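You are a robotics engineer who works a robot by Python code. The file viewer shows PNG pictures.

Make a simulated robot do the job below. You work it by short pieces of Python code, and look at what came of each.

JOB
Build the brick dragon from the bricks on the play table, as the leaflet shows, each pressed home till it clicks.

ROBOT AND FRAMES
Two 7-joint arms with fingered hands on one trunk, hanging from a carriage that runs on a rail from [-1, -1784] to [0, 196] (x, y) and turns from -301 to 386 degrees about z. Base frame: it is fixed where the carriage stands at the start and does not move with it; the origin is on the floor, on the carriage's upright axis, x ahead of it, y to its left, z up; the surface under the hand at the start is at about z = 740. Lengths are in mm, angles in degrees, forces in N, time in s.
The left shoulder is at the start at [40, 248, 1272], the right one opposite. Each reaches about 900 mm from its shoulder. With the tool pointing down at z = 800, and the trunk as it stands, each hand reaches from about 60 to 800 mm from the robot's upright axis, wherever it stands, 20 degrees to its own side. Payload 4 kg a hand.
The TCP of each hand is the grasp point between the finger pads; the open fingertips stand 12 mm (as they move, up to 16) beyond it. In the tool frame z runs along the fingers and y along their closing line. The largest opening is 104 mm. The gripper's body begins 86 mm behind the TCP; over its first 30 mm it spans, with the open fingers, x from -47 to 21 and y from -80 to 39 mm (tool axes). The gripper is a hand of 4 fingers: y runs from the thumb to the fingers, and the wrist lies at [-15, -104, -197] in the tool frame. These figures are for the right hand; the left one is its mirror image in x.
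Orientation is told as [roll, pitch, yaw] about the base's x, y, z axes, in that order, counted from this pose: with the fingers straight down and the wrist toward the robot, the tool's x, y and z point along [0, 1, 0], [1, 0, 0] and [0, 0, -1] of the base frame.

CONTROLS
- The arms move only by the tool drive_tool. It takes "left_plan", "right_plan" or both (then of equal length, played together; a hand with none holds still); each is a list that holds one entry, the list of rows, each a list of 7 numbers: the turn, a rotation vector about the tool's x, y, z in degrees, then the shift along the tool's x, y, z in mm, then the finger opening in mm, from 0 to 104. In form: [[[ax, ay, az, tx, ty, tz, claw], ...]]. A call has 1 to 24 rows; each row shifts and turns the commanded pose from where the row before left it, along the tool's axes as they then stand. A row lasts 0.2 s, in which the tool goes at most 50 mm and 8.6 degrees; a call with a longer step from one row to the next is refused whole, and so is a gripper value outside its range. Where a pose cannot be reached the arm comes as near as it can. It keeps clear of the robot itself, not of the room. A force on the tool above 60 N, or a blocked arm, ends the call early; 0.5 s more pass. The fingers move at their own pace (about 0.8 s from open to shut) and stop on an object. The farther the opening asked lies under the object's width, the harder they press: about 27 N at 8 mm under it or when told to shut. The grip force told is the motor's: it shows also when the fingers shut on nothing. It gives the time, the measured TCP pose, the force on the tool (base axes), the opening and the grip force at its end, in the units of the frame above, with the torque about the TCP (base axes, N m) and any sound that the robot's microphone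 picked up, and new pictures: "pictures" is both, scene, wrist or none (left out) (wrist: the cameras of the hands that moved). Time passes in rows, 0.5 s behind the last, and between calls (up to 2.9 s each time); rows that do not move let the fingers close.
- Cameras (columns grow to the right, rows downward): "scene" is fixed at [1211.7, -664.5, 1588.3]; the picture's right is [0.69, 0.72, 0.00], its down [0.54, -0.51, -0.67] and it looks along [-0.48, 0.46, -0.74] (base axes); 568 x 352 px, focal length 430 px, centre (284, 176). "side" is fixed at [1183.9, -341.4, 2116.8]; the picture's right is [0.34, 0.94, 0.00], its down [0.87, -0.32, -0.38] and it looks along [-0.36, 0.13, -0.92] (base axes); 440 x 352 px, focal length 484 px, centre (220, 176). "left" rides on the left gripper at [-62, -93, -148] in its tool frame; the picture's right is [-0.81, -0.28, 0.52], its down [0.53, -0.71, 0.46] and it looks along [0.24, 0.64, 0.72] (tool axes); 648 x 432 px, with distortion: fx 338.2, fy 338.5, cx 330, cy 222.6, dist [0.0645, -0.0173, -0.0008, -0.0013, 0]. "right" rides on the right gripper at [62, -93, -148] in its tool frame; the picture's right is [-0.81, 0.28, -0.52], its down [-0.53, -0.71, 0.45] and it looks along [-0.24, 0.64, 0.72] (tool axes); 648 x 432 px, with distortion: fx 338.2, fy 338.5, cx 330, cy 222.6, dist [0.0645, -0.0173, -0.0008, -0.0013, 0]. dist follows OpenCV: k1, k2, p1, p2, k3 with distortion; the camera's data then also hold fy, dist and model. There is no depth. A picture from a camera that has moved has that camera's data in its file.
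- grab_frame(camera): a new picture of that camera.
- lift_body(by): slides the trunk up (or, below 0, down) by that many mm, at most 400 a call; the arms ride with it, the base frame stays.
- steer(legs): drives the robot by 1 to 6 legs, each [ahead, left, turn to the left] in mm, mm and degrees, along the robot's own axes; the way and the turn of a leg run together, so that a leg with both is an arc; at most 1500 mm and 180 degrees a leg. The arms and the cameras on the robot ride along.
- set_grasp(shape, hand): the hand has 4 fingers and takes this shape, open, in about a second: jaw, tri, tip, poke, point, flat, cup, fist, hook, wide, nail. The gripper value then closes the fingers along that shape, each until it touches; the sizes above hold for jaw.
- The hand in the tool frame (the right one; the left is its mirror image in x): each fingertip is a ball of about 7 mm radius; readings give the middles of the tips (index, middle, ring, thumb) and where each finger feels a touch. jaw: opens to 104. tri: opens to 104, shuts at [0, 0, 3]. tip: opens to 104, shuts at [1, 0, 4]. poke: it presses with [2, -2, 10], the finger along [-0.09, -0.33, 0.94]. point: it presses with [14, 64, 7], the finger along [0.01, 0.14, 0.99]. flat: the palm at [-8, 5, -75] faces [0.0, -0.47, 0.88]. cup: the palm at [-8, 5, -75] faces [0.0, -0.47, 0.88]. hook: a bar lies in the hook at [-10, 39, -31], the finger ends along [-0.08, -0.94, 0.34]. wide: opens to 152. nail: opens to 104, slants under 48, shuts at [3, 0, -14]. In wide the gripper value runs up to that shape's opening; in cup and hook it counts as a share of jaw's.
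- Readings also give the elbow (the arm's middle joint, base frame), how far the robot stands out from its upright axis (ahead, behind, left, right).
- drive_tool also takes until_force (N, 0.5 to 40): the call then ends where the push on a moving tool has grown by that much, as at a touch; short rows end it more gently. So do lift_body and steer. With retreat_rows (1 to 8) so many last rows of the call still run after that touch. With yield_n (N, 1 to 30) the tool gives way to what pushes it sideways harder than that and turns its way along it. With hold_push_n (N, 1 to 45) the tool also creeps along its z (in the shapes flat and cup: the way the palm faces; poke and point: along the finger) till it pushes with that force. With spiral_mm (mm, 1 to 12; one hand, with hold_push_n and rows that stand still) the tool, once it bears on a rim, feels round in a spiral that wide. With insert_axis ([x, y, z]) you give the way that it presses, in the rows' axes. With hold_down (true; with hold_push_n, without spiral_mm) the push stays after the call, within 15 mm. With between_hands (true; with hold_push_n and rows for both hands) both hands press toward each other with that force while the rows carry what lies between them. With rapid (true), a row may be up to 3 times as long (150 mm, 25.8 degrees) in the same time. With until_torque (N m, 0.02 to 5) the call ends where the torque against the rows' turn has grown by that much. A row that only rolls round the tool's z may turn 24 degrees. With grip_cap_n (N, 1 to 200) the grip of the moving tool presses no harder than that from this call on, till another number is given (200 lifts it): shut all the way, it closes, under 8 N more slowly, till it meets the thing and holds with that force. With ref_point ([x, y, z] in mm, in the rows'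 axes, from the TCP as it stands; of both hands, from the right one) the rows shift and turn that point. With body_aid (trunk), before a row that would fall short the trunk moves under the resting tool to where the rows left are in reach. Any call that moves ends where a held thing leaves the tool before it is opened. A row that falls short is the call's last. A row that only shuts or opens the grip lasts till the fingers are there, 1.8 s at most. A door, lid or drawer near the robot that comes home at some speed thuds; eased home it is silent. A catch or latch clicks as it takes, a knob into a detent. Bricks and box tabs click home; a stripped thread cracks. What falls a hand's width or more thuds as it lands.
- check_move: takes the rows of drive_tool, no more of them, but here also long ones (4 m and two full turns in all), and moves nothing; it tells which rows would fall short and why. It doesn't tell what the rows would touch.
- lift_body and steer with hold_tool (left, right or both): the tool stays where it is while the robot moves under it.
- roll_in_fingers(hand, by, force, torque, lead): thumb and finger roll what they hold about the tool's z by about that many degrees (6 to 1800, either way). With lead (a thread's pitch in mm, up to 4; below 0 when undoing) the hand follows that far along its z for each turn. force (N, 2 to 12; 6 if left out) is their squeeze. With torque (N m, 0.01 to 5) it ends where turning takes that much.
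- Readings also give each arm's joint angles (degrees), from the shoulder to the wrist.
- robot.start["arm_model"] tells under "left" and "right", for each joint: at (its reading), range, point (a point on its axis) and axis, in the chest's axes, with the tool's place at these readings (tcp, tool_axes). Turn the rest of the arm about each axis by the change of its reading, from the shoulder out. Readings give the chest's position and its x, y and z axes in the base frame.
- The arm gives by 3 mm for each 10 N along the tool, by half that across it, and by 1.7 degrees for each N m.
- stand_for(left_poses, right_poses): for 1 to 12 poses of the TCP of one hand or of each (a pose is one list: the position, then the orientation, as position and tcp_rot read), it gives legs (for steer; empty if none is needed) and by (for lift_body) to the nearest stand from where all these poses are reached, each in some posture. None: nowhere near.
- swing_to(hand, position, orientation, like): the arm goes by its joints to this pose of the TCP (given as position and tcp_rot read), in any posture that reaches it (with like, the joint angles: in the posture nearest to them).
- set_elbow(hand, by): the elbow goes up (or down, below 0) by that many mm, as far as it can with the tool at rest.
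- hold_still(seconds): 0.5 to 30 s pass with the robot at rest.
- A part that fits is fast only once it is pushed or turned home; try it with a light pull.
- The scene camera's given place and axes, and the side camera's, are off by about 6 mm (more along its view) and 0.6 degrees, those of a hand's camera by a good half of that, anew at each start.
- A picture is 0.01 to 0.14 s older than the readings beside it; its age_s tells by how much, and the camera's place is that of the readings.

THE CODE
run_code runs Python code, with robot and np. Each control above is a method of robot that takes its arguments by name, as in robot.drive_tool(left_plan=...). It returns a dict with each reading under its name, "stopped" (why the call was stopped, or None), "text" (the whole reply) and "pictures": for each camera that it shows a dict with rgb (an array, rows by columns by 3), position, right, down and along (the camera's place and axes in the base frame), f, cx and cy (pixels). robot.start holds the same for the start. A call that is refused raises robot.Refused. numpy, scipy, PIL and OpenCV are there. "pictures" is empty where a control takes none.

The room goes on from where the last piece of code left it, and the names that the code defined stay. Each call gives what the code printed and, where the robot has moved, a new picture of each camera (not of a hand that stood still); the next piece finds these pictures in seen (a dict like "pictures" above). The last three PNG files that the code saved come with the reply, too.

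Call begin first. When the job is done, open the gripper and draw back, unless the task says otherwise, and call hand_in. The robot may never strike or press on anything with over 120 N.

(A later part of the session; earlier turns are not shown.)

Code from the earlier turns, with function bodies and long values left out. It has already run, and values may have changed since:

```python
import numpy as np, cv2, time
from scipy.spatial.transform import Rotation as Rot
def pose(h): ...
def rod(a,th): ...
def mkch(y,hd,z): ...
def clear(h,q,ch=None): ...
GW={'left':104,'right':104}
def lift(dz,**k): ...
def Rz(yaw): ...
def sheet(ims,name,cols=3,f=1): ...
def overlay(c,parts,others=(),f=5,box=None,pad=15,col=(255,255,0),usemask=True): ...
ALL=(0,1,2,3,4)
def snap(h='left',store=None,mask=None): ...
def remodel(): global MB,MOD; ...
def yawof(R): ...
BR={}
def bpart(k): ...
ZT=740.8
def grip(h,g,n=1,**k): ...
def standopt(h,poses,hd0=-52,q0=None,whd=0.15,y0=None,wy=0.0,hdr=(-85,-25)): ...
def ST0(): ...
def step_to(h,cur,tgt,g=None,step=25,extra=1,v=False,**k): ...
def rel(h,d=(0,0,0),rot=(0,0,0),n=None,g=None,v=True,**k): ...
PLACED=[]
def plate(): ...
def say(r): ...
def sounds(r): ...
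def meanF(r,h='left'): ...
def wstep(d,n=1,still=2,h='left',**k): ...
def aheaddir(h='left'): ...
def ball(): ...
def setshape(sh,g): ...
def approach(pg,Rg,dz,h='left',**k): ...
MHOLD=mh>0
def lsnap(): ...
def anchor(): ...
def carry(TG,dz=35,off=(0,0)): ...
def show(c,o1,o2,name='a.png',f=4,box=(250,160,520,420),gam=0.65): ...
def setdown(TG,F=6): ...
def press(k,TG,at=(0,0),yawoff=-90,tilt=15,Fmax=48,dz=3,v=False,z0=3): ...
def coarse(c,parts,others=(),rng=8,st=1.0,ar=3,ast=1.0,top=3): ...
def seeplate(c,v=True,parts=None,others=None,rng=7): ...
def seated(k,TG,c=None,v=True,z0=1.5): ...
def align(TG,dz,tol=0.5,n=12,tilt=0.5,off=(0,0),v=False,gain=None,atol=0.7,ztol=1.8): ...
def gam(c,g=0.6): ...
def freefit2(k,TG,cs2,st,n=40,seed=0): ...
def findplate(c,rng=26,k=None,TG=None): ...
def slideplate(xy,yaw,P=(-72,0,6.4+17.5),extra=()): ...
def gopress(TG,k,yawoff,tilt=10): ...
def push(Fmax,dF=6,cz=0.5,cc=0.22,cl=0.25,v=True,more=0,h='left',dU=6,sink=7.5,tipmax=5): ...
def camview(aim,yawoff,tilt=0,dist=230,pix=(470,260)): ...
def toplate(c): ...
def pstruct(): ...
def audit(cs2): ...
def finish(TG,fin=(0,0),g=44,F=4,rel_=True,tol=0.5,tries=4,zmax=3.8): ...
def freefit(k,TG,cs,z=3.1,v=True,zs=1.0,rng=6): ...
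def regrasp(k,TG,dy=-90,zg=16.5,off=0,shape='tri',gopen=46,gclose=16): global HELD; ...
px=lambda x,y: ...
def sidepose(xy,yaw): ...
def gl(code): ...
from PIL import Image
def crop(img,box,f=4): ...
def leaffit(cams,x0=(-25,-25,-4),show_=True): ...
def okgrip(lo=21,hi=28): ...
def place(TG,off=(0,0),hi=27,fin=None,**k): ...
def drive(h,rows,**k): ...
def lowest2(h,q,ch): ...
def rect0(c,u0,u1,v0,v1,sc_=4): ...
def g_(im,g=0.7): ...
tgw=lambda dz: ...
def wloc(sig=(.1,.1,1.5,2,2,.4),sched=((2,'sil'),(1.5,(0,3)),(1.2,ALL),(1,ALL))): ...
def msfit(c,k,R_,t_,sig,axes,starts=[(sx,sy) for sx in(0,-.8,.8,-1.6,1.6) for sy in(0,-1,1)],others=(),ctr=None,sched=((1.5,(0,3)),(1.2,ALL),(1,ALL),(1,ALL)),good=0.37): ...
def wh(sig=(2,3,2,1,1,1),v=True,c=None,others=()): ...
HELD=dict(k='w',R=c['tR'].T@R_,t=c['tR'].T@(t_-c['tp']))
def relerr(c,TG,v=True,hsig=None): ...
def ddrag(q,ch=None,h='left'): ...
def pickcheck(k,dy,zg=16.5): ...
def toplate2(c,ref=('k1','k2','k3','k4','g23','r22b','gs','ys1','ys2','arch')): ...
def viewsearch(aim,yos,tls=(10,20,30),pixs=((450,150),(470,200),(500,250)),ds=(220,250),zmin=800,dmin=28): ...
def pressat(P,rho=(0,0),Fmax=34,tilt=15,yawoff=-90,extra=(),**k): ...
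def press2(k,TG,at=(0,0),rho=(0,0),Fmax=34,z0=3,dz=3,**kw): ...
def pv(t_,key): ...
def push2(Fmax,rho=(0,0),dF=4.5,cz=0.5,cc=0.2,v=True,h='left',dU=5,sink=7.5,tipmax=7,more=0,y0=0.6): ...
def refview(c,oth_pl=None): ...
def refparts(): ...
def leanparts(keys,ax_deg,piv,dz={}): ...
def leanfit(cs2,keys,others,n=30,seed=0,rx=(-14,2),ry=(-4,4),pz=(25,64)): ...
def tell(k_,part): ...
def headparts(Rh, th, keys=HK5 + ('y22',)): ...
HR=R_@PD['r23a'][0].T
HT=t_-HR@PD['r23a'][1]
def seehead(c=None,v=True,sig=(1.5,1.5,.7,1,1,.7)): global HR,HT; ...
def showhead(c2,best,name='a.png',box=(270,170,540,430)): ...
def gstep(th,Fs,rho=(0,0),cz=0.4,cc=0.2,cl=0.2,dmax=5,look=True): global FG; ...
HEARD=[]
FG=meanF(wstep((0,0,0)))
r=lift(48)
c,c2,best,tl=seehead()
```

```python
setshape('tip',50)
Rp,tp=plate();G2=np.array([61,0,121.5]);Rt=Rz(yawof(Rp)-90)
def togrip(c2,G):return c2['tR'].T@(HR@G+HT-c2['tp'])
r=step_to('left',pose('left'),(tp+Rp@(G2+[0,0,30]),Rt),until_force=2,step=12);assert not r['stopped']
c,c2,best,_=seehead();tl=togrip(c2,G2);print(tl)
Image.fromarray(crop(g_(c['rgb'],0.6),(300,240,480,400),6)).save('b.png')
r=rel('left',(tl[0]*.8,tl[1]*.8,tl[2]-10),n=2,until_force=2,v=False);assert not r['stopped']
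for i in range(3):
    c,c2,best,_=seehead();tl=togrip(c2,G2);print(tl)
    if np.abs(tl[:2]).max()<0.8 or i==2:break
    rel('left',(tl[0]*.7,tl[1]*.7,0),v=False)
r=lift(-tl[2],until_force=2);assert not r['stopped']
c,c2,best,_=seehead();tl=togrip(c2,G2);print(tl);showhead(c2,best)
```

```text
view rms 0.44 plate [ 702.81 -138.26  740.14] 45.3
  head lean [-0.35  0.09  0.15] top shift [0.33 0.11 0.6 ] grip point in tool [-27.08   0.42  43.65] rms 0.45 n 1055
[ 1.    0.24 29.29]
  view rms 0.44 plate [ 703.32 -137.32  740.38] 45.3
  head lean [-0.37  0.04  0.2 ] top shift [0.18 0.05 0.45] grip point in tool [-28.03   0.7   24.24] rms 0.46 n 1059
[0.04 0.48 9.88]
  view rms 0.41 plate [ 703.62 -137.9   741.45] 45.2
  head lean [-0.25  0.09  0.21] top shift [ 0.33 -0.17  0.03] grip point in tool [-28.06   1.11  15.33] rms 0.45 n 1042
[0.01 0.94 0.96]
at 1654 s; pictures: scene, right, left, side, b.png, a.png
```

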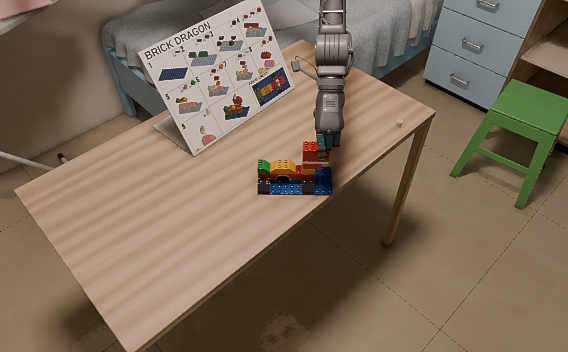

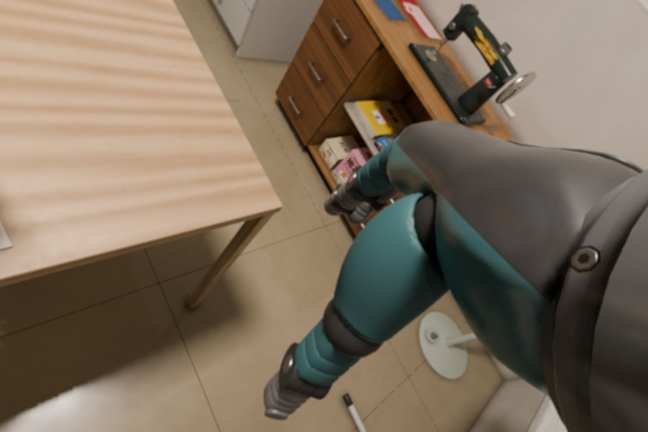

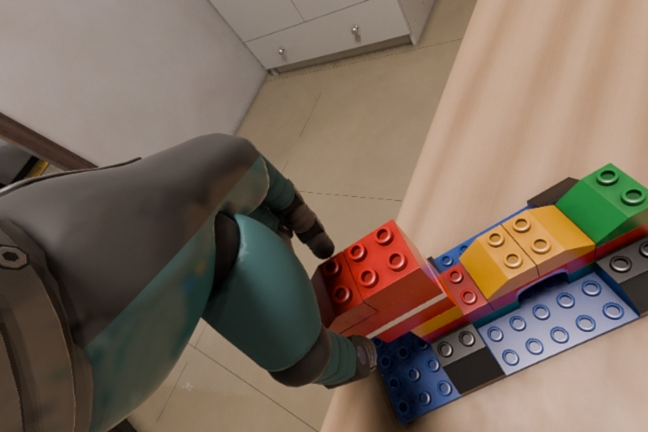

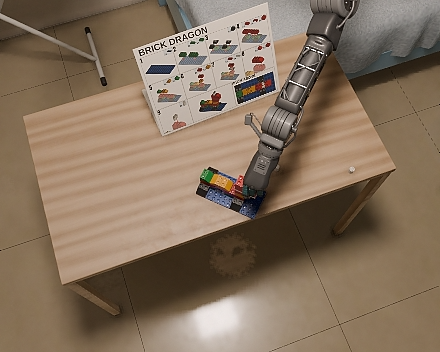

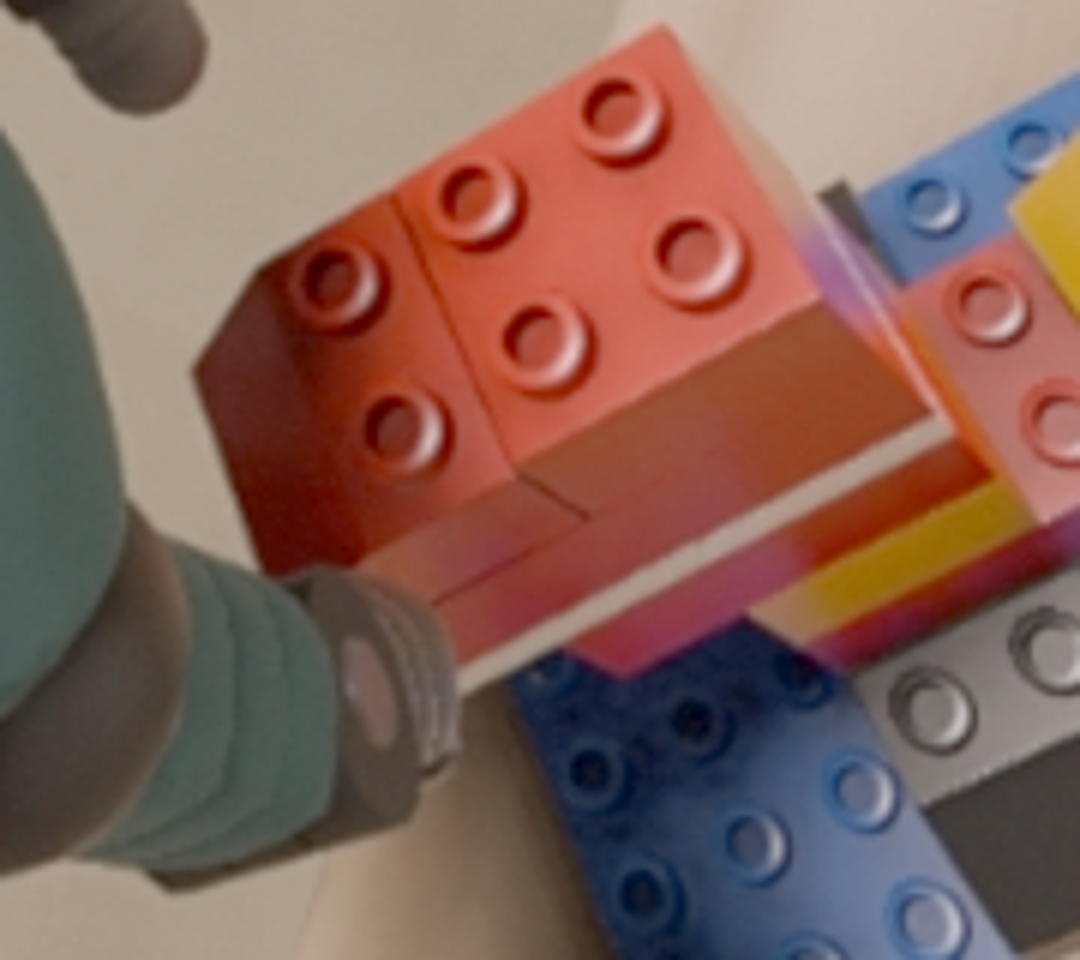

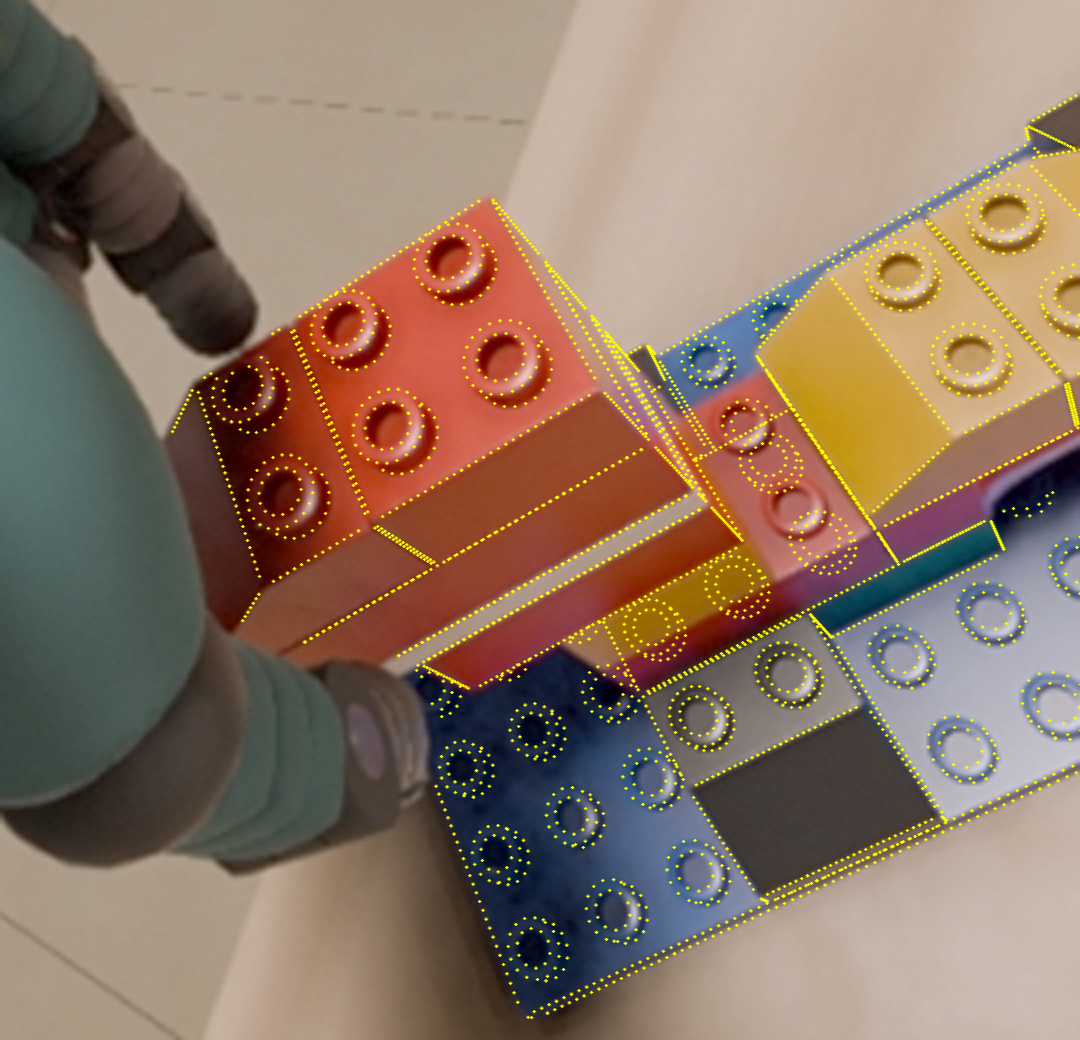

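```python
for g_w in(37,29,14):
    r=grip('left',g_w,2);say(r)
HEARD=[];FG=meanF(wstep((0,0,0)))
for i in range(14):
    Fs=min(FG[2]+3.5,20)
    ex=(plate()[0].T@-FG)[0]+0.2*FG[2]
    gstep(0,FG[2] if (ex>1.2 and FG[2]>5) else Fs,rho=(-0.22,0),look=False,dmax=3.5,cl=0.3)
    if HEARD or FG[2]>18.5:break
c,c2,best,_=seehead(snap('left',mask=MHOLD));print(togrip(c2,G2),HEARD)
Image.fromarray(crop(g_(c['rgb'],0.6),(300,210,480,370),6)).save('b.png')
```

```text
[1656.0] z=863.1 F=[0.7, 0.0, 0.9] M=[-0.01, 0.03, 0.02] w=34.9 gf=0.0 touch=None []
  [1656.8] z=863.2 F=[-0.2, -0.3, -0.5] M=[-0.03, -0.01, 0.0] w=29.4 gf=0.0 touch=[[0.3, 16.2, 3.3], None, None, [0.1, -15.8, 2.3]] []
  [1657.7] z=862.8 F=[0.1, 0.6, -0.1] M=[-0.02, -0.02, -0.04] w=27.0 gf=26.9 touch=[[-1.7, 16.5, 4.4], None, None, [3.2, -15.1, 1.8]] []
  turn  0.0 on work [ 0.3 -0.5  1.6] M [ 0.04  0.01 -0.02] w 24.3 gf 26.4 [] 
  turn  0.0 on work [-0.  -0.1  3.5] M [ 0.04 -0.01 -0.02] w 24.4 gf 27.3 [] 
  turn  0.0 on work [ 0.4 -2.9  7.6] M [0.07 0.01 0.01] w 24.3 gf 27.0 [] 
  turn  0.0 on work [-0.3  0.   5.1] M [0.01 0.01 0.05] w 24.4 gf 27.2 [] 
  turn  0.0 on work [-0.3 -1.6  8.2] M [-0.01 -0.04  0.1 ] w 24.4 gf 26.9 [] 
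  turn  0.0 on work [-1.5 -1.6  8.6] M [ 0.01 -0.03  0.09] w 24.4 gf 26.6 [] 
  turn  0.0 on work [-2.   1.1  7.6] M [-0.03  0.03  0.07] w 24.1 gf 26.6 [] 
  turn  0.0 on work [-2.  -0.6 11. ] M [0.05 0.04 0.1 ] w 24.1 gf 26.8 [] 
  turn  0.0 on work [-2.5  1.5 11.8] M [0.   0.04 0.11] w 24.2 gf 26.6 [] 
  turn  0.0 on work [-1.1 -0.6 13.9] M [0.05 0.02 0.08] w 24.1 gf 27.0 [] 
  turn  0.0 on work [-1.6 -0.6 13.2] M [0.07 0.01 0.08] w 24.1 gf 27.3 [] 
  turn  0.0 on work [-2.7  1.8 13. ] M [0.04 0.01 0.18] w 24.5 gf 26.7 [] 
  turn  0.0 on work [-2.7  1.5 13.4] M [ 0.04 -0.01  0.11] w 24.5 gf 27.2 [] 
  turn  0.0 on work [-2.4  1.2 16.1] M [ 0.06 -0.04  0.14] w 25.0 gf 26.8 [] 
  view rms 0.43 plate [ 704.27 -139.03  740.96] 47.7
  head lean [-0.45  0.95 -0.32] top shift [ 1.44  0.23 -0.29] grip point in tool [-27.02   2.6   12.7 ] rms 0.44 n 982
[ 1.24  1.76 -1.26] []
at 1668 s; pictures: scene, left, side, b.png
```

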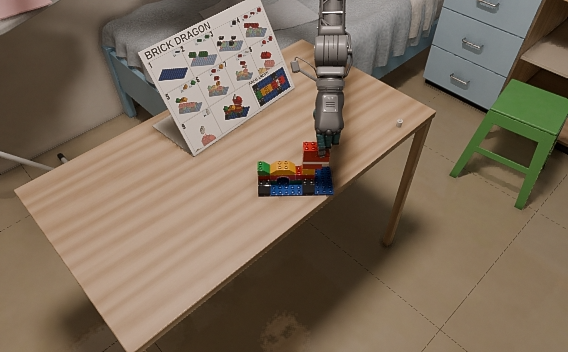

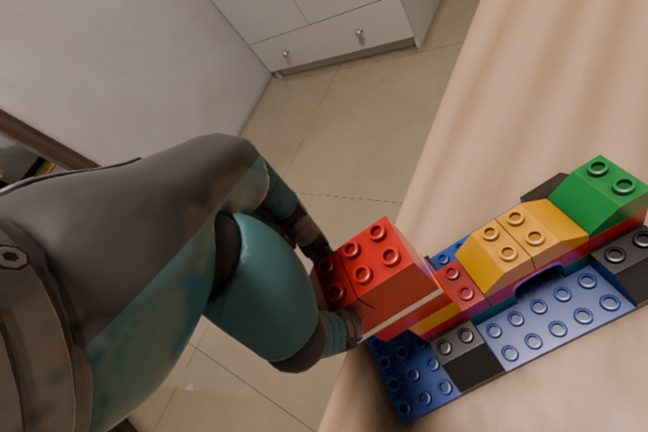

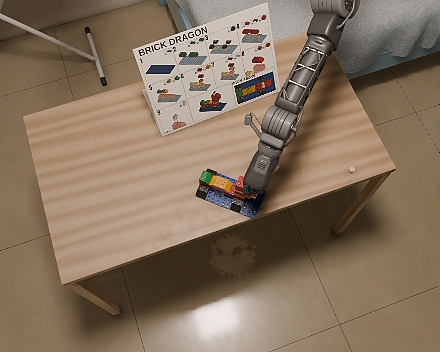

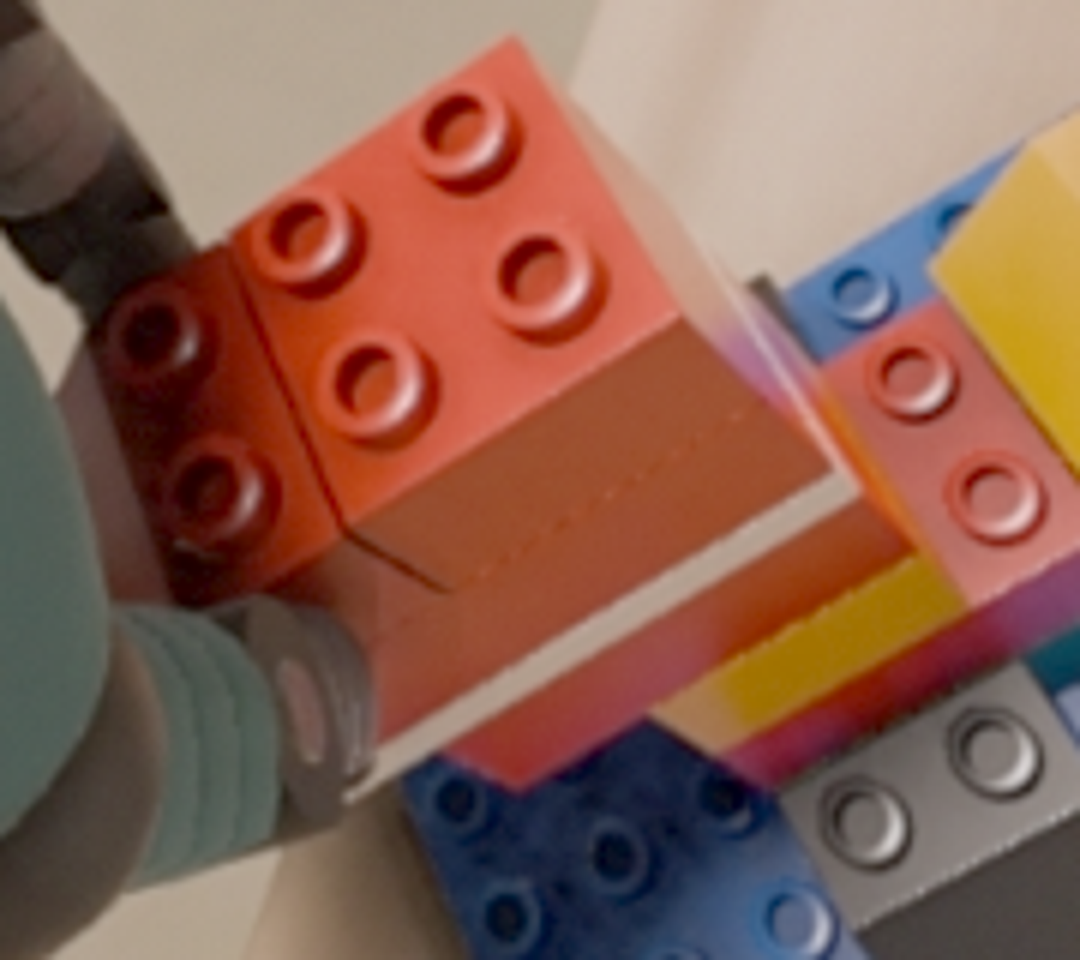

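```python
def hstep(Fs,fx,fy=0,Mx=None,cz=0.4,cc=0.2,dmax=3,look=True,clx=0.6,cly=0.15):
    """servo on the force on the work (plate axes) and on the tool's torque about X"""
    global FG,MG
    Rp,tp=plate();p_,R_=pose('left');u,_=aheaddir('left');W=Rp.T@-FG
    dF=np.clip(Fs-FG[2],-dmax,dmax);d=np.array([0,0,-cz*dF])-u*cc*dF*(1 if FG[2]>3 else .4)
    d=d+Rp@[np.clip(clx*(fx-W[0]),-1.2,1.2),np.clip(cly*(fy-W[1]),-.8,.8),0]*(FG[2]>1.5)
    th=0 if Mx is None else np.clip(6*(MG[0]-Mx),-0.5,0.5);rv=R_.T@Rp[:,0]*th;g=float(GW['left'])
    r=drive('left',[[*map(float,rv),*map(float,R_.T@d),g]]+[[0,0,0,0,0,0,g]]*2);FG=meanF(r);sn=sounds(r);HEARD.extend(sn);MG=Rp.T@np.array(r['left_moment'])
    print(f'  turn {th:4.1f} on work',(Rp.T@-FG*[1,1,-1]).round(1),'M',MG.round(2),'w',r['left_gripper_width'],'gf',r['left_gripper_force'],sn,r['stopped'] or '')
    if look:
        o_=seehead(snap('left',mask=MHOLD),v=False);ln=Rot.from_matrix(HR).as_rotvec(degrees=True);print('      lean',ln,'top',HR@[32,0,128]+HT-[32,0,128],'in tool',togrip(o_[1],G2));return o_,ln
MG=np.array([0.06,-0.04,0.14])
for i in range(3):
    o_,ln=hstep(16,-4.2,-0.5,Mx=-0.02)
    if HEARD or ln[1]>1.5:break
Image.fromarray(crop(g_(o_[0]['rgb'],0.6),(300,210,480,370),6)).save('b.png')
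```

```text
turn  0.5 on work [-3.7  1.5 17.3] M [ 0.08 -0.02  0.12] w 25.2 gf 26.9 ['heard: click'] 
  view rms 0.41 plate [ 705.45 -139.98  740.7 ] 47.6
      lean [-0.38  0.96 -0.4 ] top [ 1.48  0.17 -0.27] in tool [ 1.09  1.68 -1.71]
at 1669 s; pictures: scene, side, b.png
```

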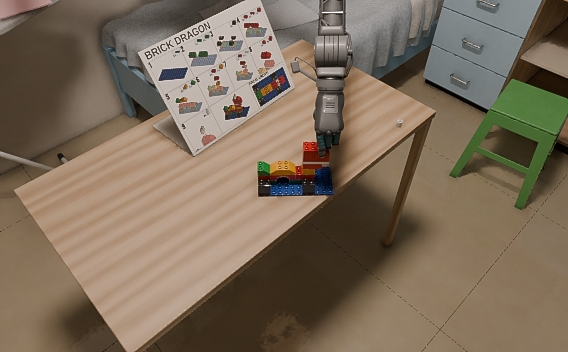

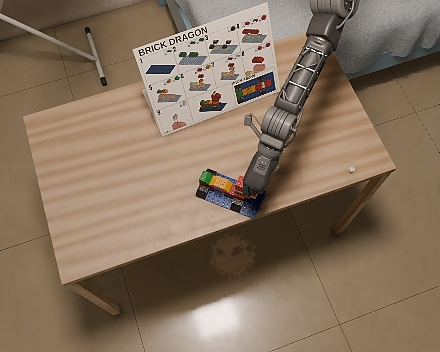

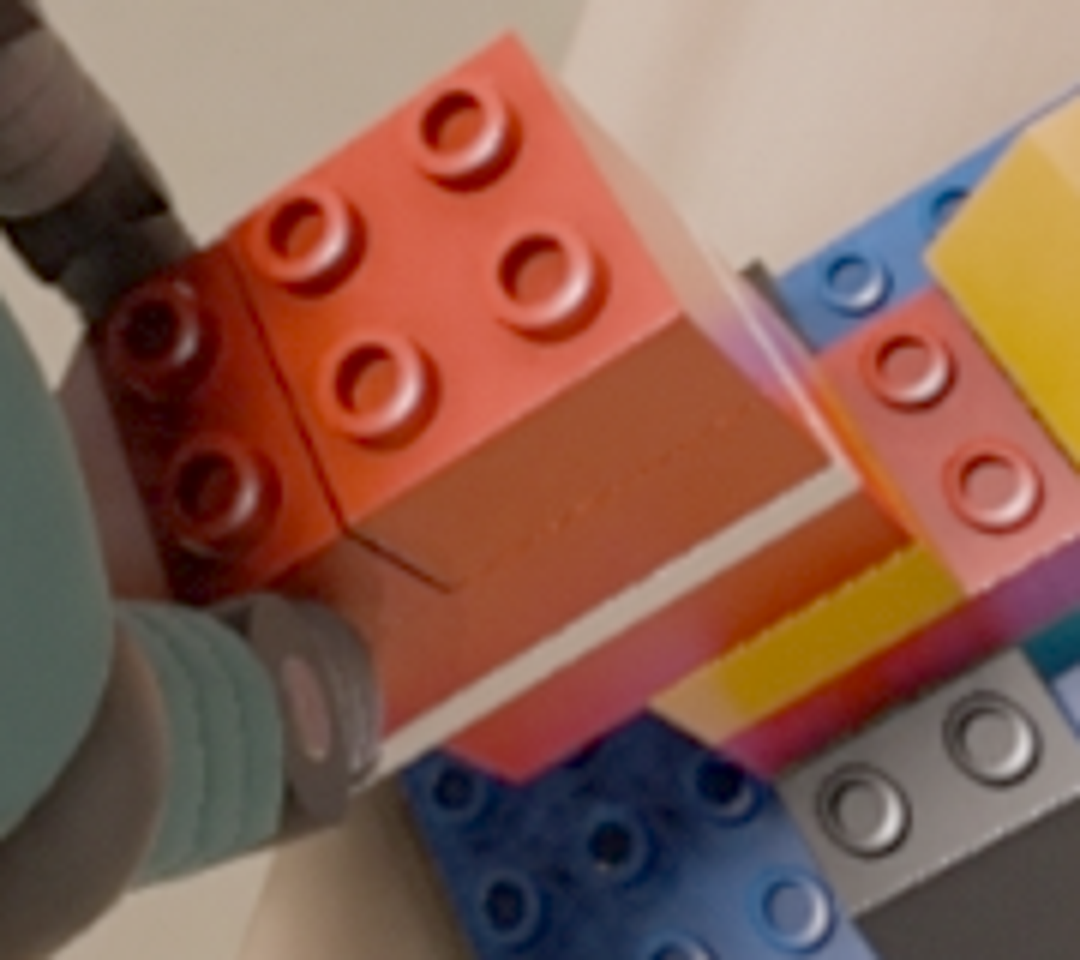

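```python
for i in range(10):
    Fn=max(FG[2]-3.5,0.3)
    hstep(Fn,-0.2*Fn,0,dmax=4,look=False,clx=0.45)
    if FG[2]<2.2:break
r=grip('left',29,1);say(r);r=grip('left',48,1);say(r)
r=lift(36);say(r)
c,c2,best,_=seehead();showhead(c2,best);print(HEARD)
PLACED.append(('rs',np.eye(3),np.array([64,0,108.8])))
```

```text
turn  0.0 on work [-3.1 -1.2 17.5] M [ 0.11 -0.02  0.1 ] w 24.9 gf 27.2 [] 
  turn  0.0 on work [-3.5  0.2 12.8] M [ 0.06 -0.03  0.08] w 24.9 gf 27.1 [] 
  turn  0.0 on work [-2.5  0.8 10.3] M [0.05 0.   0.09] w 24.9 gf 27.0 [] 
  turn  0.0 on work [-1.8  0.2  8.5] M [ 0.07 -0.02  0.04] w 24.7 gf 26.9 [] 
  turn  0.0 on work [-1.7  0.5  7.2] M [ 0.08 -0.02  0.  ] w 24.7 gf 27.2 [] 
  turn  0.0 on work [-1.9  0.1  5.9] M [0.02 0.05 0.02] w 24.7 gf 26.9 [] 
  turn  0.0 on work [-1.   0.8  4.4] M [ 0.03 -0.01 -0.02] w 24.7 gf 26.9 [] 
  turn  0.0 on work [-0.2  0.4  1.6] M [0.02 0.03 0.02] w 24.6 gf 27.1 [] 
  [1675.6] z=860.4 F=[0.4, -1.3, 0.9] M=[0.02, -0.02, 0.01] w=32.1 gf=11.4 touch=[[-0.2, 17.2, 4.3], None, None, [0.0, -15.0, 1.8]] []
  [1676.9] z=860.3 F=[-0.2, -0.2, 0.7] M=[-0.01, 0.02, -0.02] w=46.9 gf=0.0 touch=None []
  [1678.0] z=894.7 F=[-0.5, 0.0, 0.3] M=[0.02, -0.04, -0.01] w=47.1 gf=0.1 touch=None []
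  view rms 0.44 plate [ 704.41 -139.39  740.41] 47.8
  head lean [-0.37  0.81 -0.37] top shift [ 1.23  0.28 -0.22] grip point in tool [-27.63   2.96  47.43] rms 0.41 n 1068
['heard: click']
at 1678 s; pictures: scene, right, left, side, a.png
```

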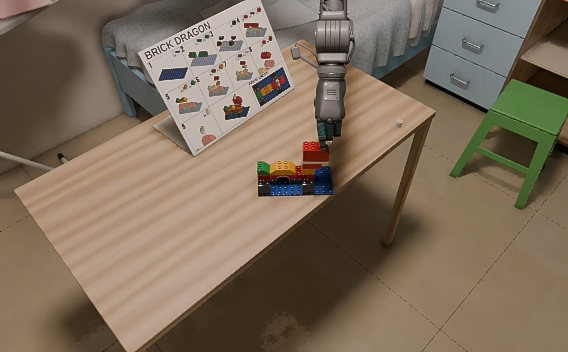

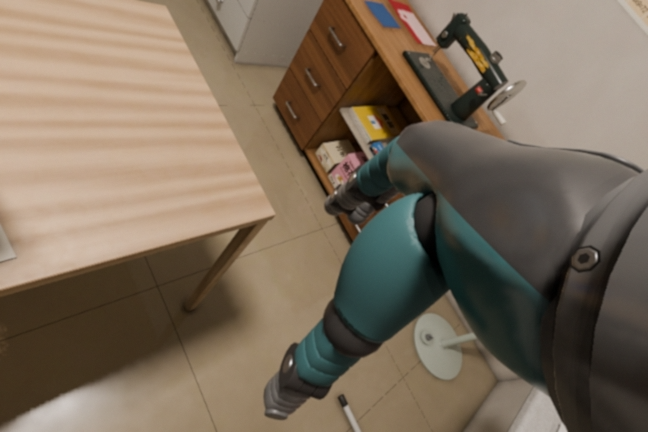

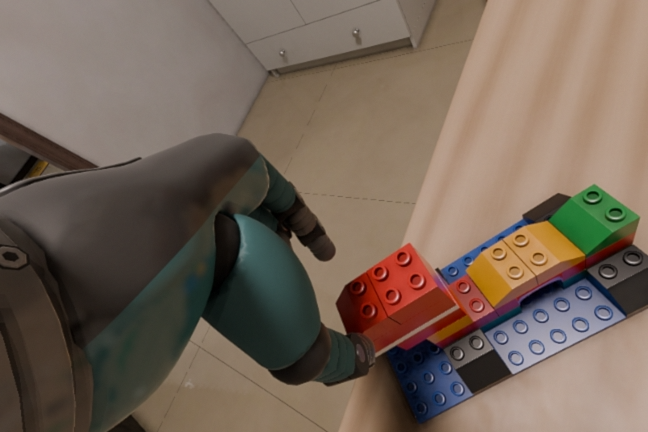

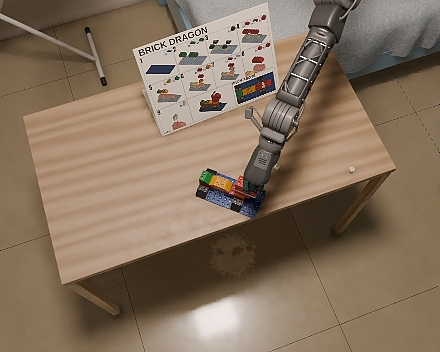

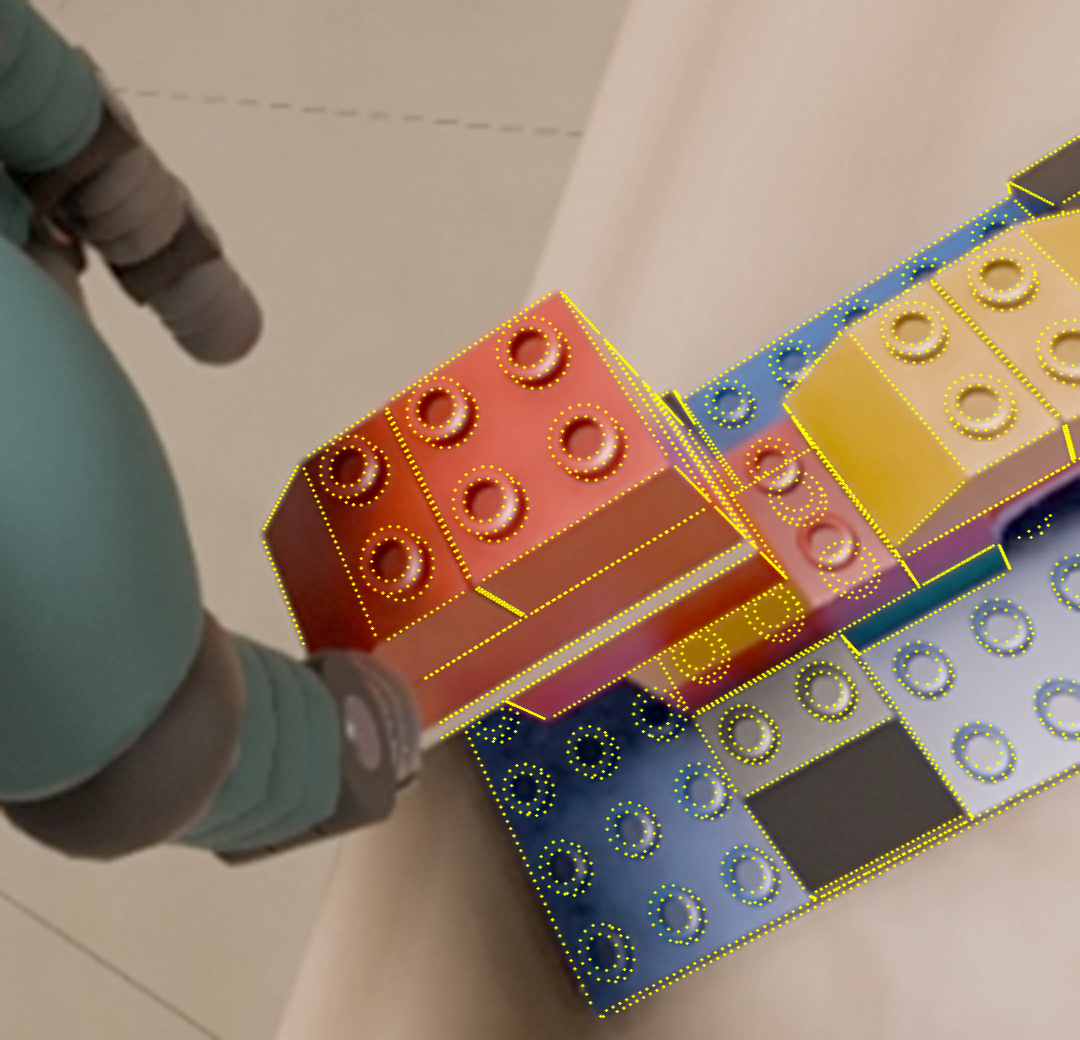

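```python
def pinchat(G,shape='tip',gopen=48,gclose=14):
    global G2,FG,MG,HEARD
    G2=np.array(G,float);setshape(shape,gopen);Rp,tp=plate();Rt=Rz(yawof(Rp)-90)
    r=step_to('left',pose('left'),(tp+Rp@(G2+[0,0,32]),Rt),until_force=2,step=12);assert not r['stopped']
    c,c2,best,_=seehead(v=False);tl=togrip(c2,G2)
    r=rel('left',(tl[0]*.8,tl[1]*.8,0),until_force=2,v=False);assert not r['stopped']
    r=lift(-(tl[2]-10),until_force=2);assert not r['stopped']
    for i in range(3):
        c,c2,best,_=seehead(v=False);tl=togrip(c2,G2);print('  to go',tl)
        if np.abs(tl[:2]).max()<0.8 or i==2:break
        rel('left',(tl[0]*.7,tl[1]*.7,0),v=False)
    r=lift(-tl[2],until_force=2);assert not r['stopped']
    HEARD=[]
    for g_w in(37,29,gclose):r=grip('left',g_w,2);HEARD+=sounds(r)
    say(r);r=wstep((0,0,0));FG=meanF(r);HEARD+=sounds(r);MG=np.zeros(3)
def letgo(rho=0.,up_=36):
    for i in range(10):
        Fn=max(FG[2]-3.5,0.3);hstep(Fn,rho*Fn,0,dmax=4,look=False,clx=0.45)
        if FG[2]<2.2:break
    for g_w in(29,48):r=grip('left',g_w,1);HEARD.extend(sounds(r))
    r=lift(up_);HEARD.extend(sounds(r))
pinchat((27,0,121.5))
for i in range(12):
    Fn=min(FG[2]+3.5,17);o_,ln=hstep(Fn,-0.06*Fn,0,dmax=3.5,clx=0.45)
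    if FG[2]>15.5 or any('pop' in x for x in HEARD) or (ln[1]<0.1 and FG[2]>10):break
letgo(-0.03)
c,c2,best,_=seehead();showhead(c2,best);print(HEARD)
```

```text
view rms 0.43 plate [ 703.67 -139.42  741.51] 47.9
  view rms 0.41 plate [ 703.99 -140.38  740.41] 47.9
  to go [-0.37 -0.82 10.15]
  view rms 0.41 plate [ 703.89 -140.28  740.31] 47.9
  to go [-0.08 -0.73 10.07]
  [1687.7] z=860.8 F=[0.3, 0.4, 0.5] M=[0.02, -0.04, -0.03] w=26.3 gf=27.0 touch=[[-0.2, 16.6, 3.1], None, None, [0.3, -15.2, 1.6]] []
  turn  0.0 on work [-0.4 -0.1  1.1] M [ 0.04  0.03 -0.01] w 26.2 gf 26.4 [] 
  view rms 0.4 plate [ 705.78 -140.18  740.71] 47.7
      lean [-0.27  0.85 -0.35] top [ 1.45  0.   -0.54] in tool [ 0.35  1.44 -1.04]
  turn  0.0 on work [ 0.6 -0.4  3.4] M [0.   0.01 0.01] w 26.3 gf 26.5 [] 
  view rms 0.41 plate [ 705.77 -140.22  740.69] 47.7
      lean [-0.16  0.85 -0.38] top [ 1.54 -0.13 -0.71] in tool [ 0.24  1.59 -1.07]
  turn  0.0 on work [ 0.6 -1.   4.7] M [0.   0.   0.04] w 26.3 gf 27.2 [] 
  view rms 0.4 plate [ 704.64 -139.47  740.84] 47.7
      lean [-0.21  0.82 -0.4 ] top [ 1.5  -0.11 -0.74] in tool [ 0.33  1.7  -1.14]
  turn  0.0 on work [-0.1  0.2  7.2] M [0.02 0.02 0.  ] w 26.3 gf 27.1 [] 
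  view rms 0.4 plate [ 704.48 -140.45  741.2 ] 47.6
      lean [-0.35  0.35 -0.34] top [ 0.95  0.05 -0.77] in tool [ 0.33  1.75 -1.38]
  turn  0.0 on work [-1.1 -0.5  9.3] M [0.02 0.01 0.04] w 26.3 gf 26.7 [] 
  view rms 0.41 plate [ 704.47 -140.48  741.2 ] 47.7
      lean [-0.37  0.3  -0.3 ] top [ 0.92  0.03 -0.79] in tool [ 0.4   1.67 -1.56]
  turn  0.0 on work [-1.2  0.2 10.2] M [-0.04  0.06  0.  ] w 26.3 gf 27.6 [] 
  view rms 0.4 plate [ 704.48 -140.82  741.65] 47.7
      lean [-0.34  0.29 -0.33] top [ 0.93 -0.01 -0.89] in tool [ 0.51  1.82 -1.55]
  turn  0.0 on work [-0.8 -0.8 11.9] M [0.03 0.03 0.03] w 26.3 gf 27.1 [] 
  view rms 0.41 plate [ 704.63 -139.68  740.99] 47.7
      lean [-0.29  0.3  -0.35] top [ 0.95 -0.09 -0.95] in tool [ 0.51  1.8  -1.67]
  turn  0.0 on work [-1.4 -0.6 13.7] M [0.01 0.01 0.  ] w 26.3 gf 27.4 [] 
  view rms 0.41 plate [ 704.66 -139.71  741.  ] 47.7
      lean [-0.35  0.3  -0.32] top [ 0.95 -0.02 -0.93] in tool [ 0.55  1.85 -1.79]
  turn  0.0 on work [-1.3  0.7 14. ] M [-0.03  0.04  0.05] w 26.3 gf 26.5 [] 
  view rms 0.41 plate [ 705.46 -140.13  740.84] 47.7
      lean [-0.35  0.28 -0.32] top [ 0.95 -0.03 -1.  ] in tool [ 0.58  2.05 -1.8 ]
  turn  0.0 on work [-1.2 -0.4 15.4] M [0.   0.   0.01] w 26.3 gf 27.3 [] 
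  view rms 0.41 plate [ 705.49 -140.22  740.87] 47.7
      lean [-0.32  0.29 -0.34] top [ 0.94 -0.05 -0.99] in tool [ 0.57  2.02 -1.97]
  turn  0.0 on work [-0.9 -0.9 17.9] M [0.01 0.01 0.03] w 26.3 gf 27.0 [] 
  view rms 0.41 plate [ 705.38 -139.94  740.69] 47.7
      lean [-0.34  0.26 -0.36] top [ 0.89 -0.03 -0.92] in tool [ 0.57  1.99 -2.19]
  turn  0.0 on work [-0.6 -0.2 16.2] M [-0.01 -0.02  0.05] w 26.3 gf 26.7 [] 
  turn  0.0 on work [-0.   0.7 14.1] M [-0.02 -0.02  0.  ] w 26.3 gf 26.9 [] 
  turn  0.0 on work [ 0.7 -2.1 14. ] M [0.   0.03 0.03] w 26.3 gf 26.9 [] 
  turn  0.0 on work [-0.8  1.8  9.5] M [0.02 0.01 0.02] w 26.3 gf 26.8 [] 
  turn  0.0 on work [-1.1  1.9  8. ] M [-0.04  0.    0.06] w 26.2 gf 26.9 [] 
  turn  0.0 on work [-0.4 -0.8  7.7] M [-0.02 -0.01  0.02] w 26.2 gf 26.8 [] 
  turn  0.0 on work [0.1 0.1 4.9] M [-0.04 -0.01 -0.04] w 26.0 gf 26.3 [] 
  turn  0.0 on work [ 1.  -1.5  4. ] M [-0.05 -0.02 -0.01] w 25.9 gf 27.1 [] 
  turn  0.0 on work [ 0.2 -0.6  2.8] M [-0.03 -0.01  0.01] w 25.7 gf 26.9 [] 
  turn  0.0 on work [-0.1 -0.3  1. ] M [-0.03  0.    0.01] w 25.7 gf 26.9 [] 
  view rms 0.42 plate [ 705.39 -140.58  741.79] 47.6
  head lean [-0.42  0.24 -0.29] top shift [ 0.85  0.26 -0.7 ] grip point in tool [ 6.76  1.29 49.54] rms 0.27 n 599
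[]
at 1706 s; pictures: scene, right, left, side, a.png
```

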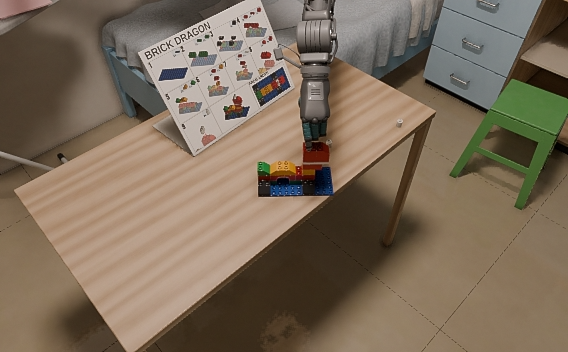

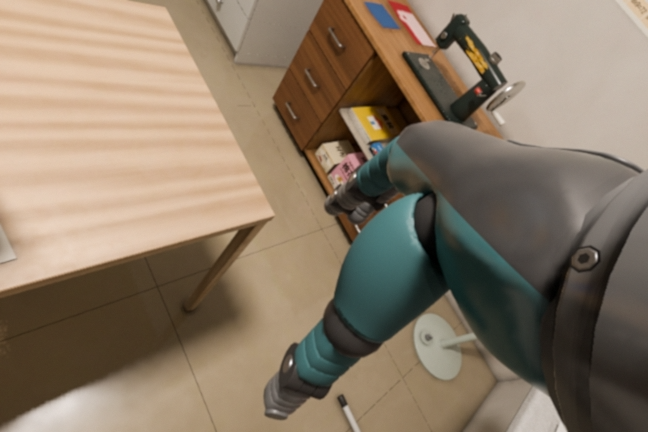

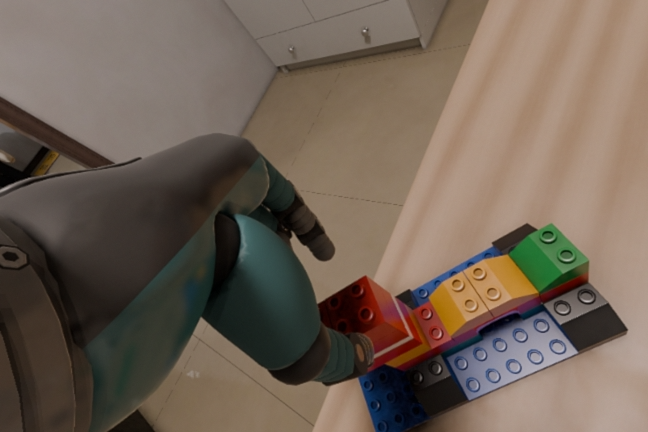

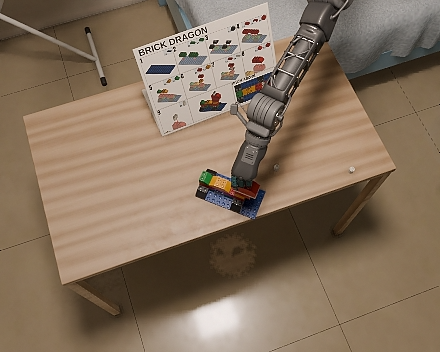

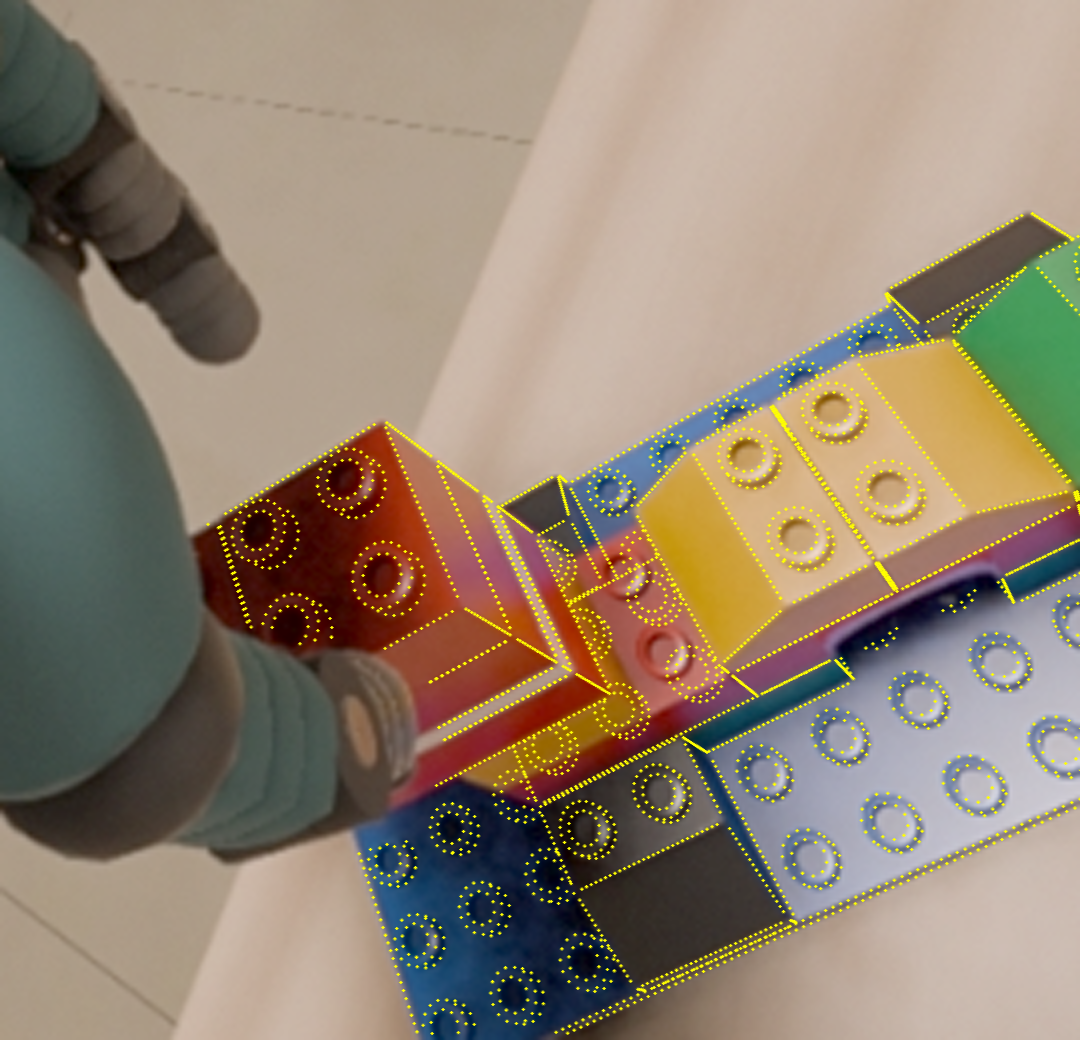

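```python
ZFREE=935
print(BR['w1'],BR['w2'],{a_:b_ for a_,b_ in MOD['w1'].items() if np.ndim(b_)==0})
for k_ in('w1','w2'):
    for yw in(-40,-10,20,50):
        BR[k_]['yaw']=yw;pickcheck(k_,0,18)
Rp,tp=plate()
for yo in(0,-15,15):
    pg=tp+Rp@[40,0,146];Rg=Rz(yawof(Rp)+yo);y,hd,z,qs,cc=standopt('left',[(pg,Rg),(pg+[0,0,40],Rg)],hd0=-52);print(yo,round(y),round(hd),round(z),qs[0].round(),round(cc,1),np.round(clear('left',qs[0],mkch(y,hd,z))))
```

```text
{'t': array([675.61,  22.36, 740.74]), 'yaw': np.float64(-9.29518024093538)} {'t': array([760.73, 236.63, 740.74]), 'yaw': np.float64(6.090839485718587)} {'kind': 'round', 'nx': 1, 'ny': 1, 'h': 19.2}
w1 0 dragon clearance 40 cost 2.9 [ 13.  30. -19.  68.  22. -39.  20.] 185 -48 1344
w1 0 dragon clearance 44 cost 1.7 [ 14.  30. -25.  67.  -1. -52.  68.] 185 -52 1364
w1 0 dragon clearance 59 cost 1.9 [  8.  32. -23.  66.  -5. -62.  96.] 76 -52 1401
w1 0 dragon clearance 35 cost 2.6 [  0.  36. -15.  64.   1. -70. 113.] -72 -50 1415
w2 0 dragon clearance 240 cost 6.2 [  8.  36.   3.  67.  48. -45. -20.] 185 -41 1290
w2 0 dragon clearance 254 cost 3.7 [  6.  38.  -7.  67.  18. -41.  37.] 185 -44 1333
w2 0 dragon clearance 201 cost 2.1 [  7.  38. -12.  66.   3. -58.  78.] 185 -47 1343
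w2 0 dragon clearance 174 cost 3.0 [ 11.  39. -11.  64.   4. -78. 100.] 163 -49 1319
0 -184 -50 1485 [  7.  38. -13.  65.   3. -74. 103.] 2.4 [194. 162.]
-15 -117 -50 1484 [  9.  36. -16.  65.   0. -69.  95.] 1.7 [192. 162.]
15 -235 -49 1473 [  6.  40.  -9.  64.   7. -81. 111.] 3.5 [189. 162.]
at 1706 s; pictures: none, as the robot has not moved
```

```python
def rloc(k,sig=(.1,.1,.001,2,2,.4),sched=((3,'sil'),(1.5,(0,3)),(1.2,ALL),(1,ALL))):
    c=lsnap();pt_=bpart(k);o=msfit(c,k,pt_[1],pt_[2],sig,pt_[1],sched=sched,good=0.33);_,R_,t_=o['parts'][0]
    BR[k]['t']=np.array([t_[0],t_[1],ZT]);tl=c['tR'].T@(t_-c['tp']);print(' ',k,t_,'rms',round(o['rms'],2),'n',o['n'],'in tool',tl);return c,o,R_,t_,tl
def rdown(k,yw,zg=17.5):
    global HELD
    HELD={};BR[k]['yaw']=yw;Rg=Rz(yw)
    approach(BR[k]['t']+[0,0,zg],Rg,45);setshape('tip',34)
    c,o,R_,t_,tl=rloc(k,sig=(.1,.1,.001,4,4,.4),sched=((6,'sil'),(3,'sil'),(2,(0,3)),(1.5,(0,3)),(1.2,ALL),(1,ALL)));ims=[overlay(c,o['parts'],f=5,box=(290,230,430,370))];assert o['rms']<0.5
    r=rel('left',(tl[0]*.8,tl[1]*.8,0),v=False);r=lift(-(tl[2]-zg-8),until_force=2);assert not r['stopped']
    for j in range(2):
        for i in range(4):
            c,o,R_,t_,tl=rloc(k)
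            if (abs(tl[0]+0.3)<0.6 and abs(tl[1])<0.8) or i==3:break
            rel('left',((tl[0]+0.3)*.7,tl[1]*.7,0),v=False)
        if j==0:r=lift(-(tl[2]-zg),until_force=2);assert not r['stopped']
    ims.append(overlay(c,o['parts'],f=5,box=(270,210,410,350)));sheet(ims,'a.png',2);return c,R_,t_
c,R_,t_=rdown('w1',20)
```

```text
rail [2.0, 72.1, -52.1] None
[1714.9] left p=[675.4, 21.7, 803.8] rot=[0.1, -0.1, 20.1] F=[-0.2, -0.2, 0.3] M=[0.02, 0.0, 0.02] w=47.8 gf=0.1 stop=None
  q [  2.4  35.4 -17.6  77.4  -2.9 -69.5  92.9] want [  3.  37. -19.  78.  -2. -69.  94.] chest [0.6, 73.1, 1401.4] -52.1 [143.  79.]
  w1 [674.94  22.46 740.7 ] rms 0.36 n 91 in tool [ 0.03 -0.14 62.76]
  w1 [675.38  22.1  740.72] rms 0.43 n 90 in tool [-0.01 -0.01 26.2 ]
  w1 [676.03  22.58 740.7 ] rms 0.42 n 86 in tool [-0.3  -0.51 16.47]
at 1721 s; pictures: scene, right, left, side, a.png
```

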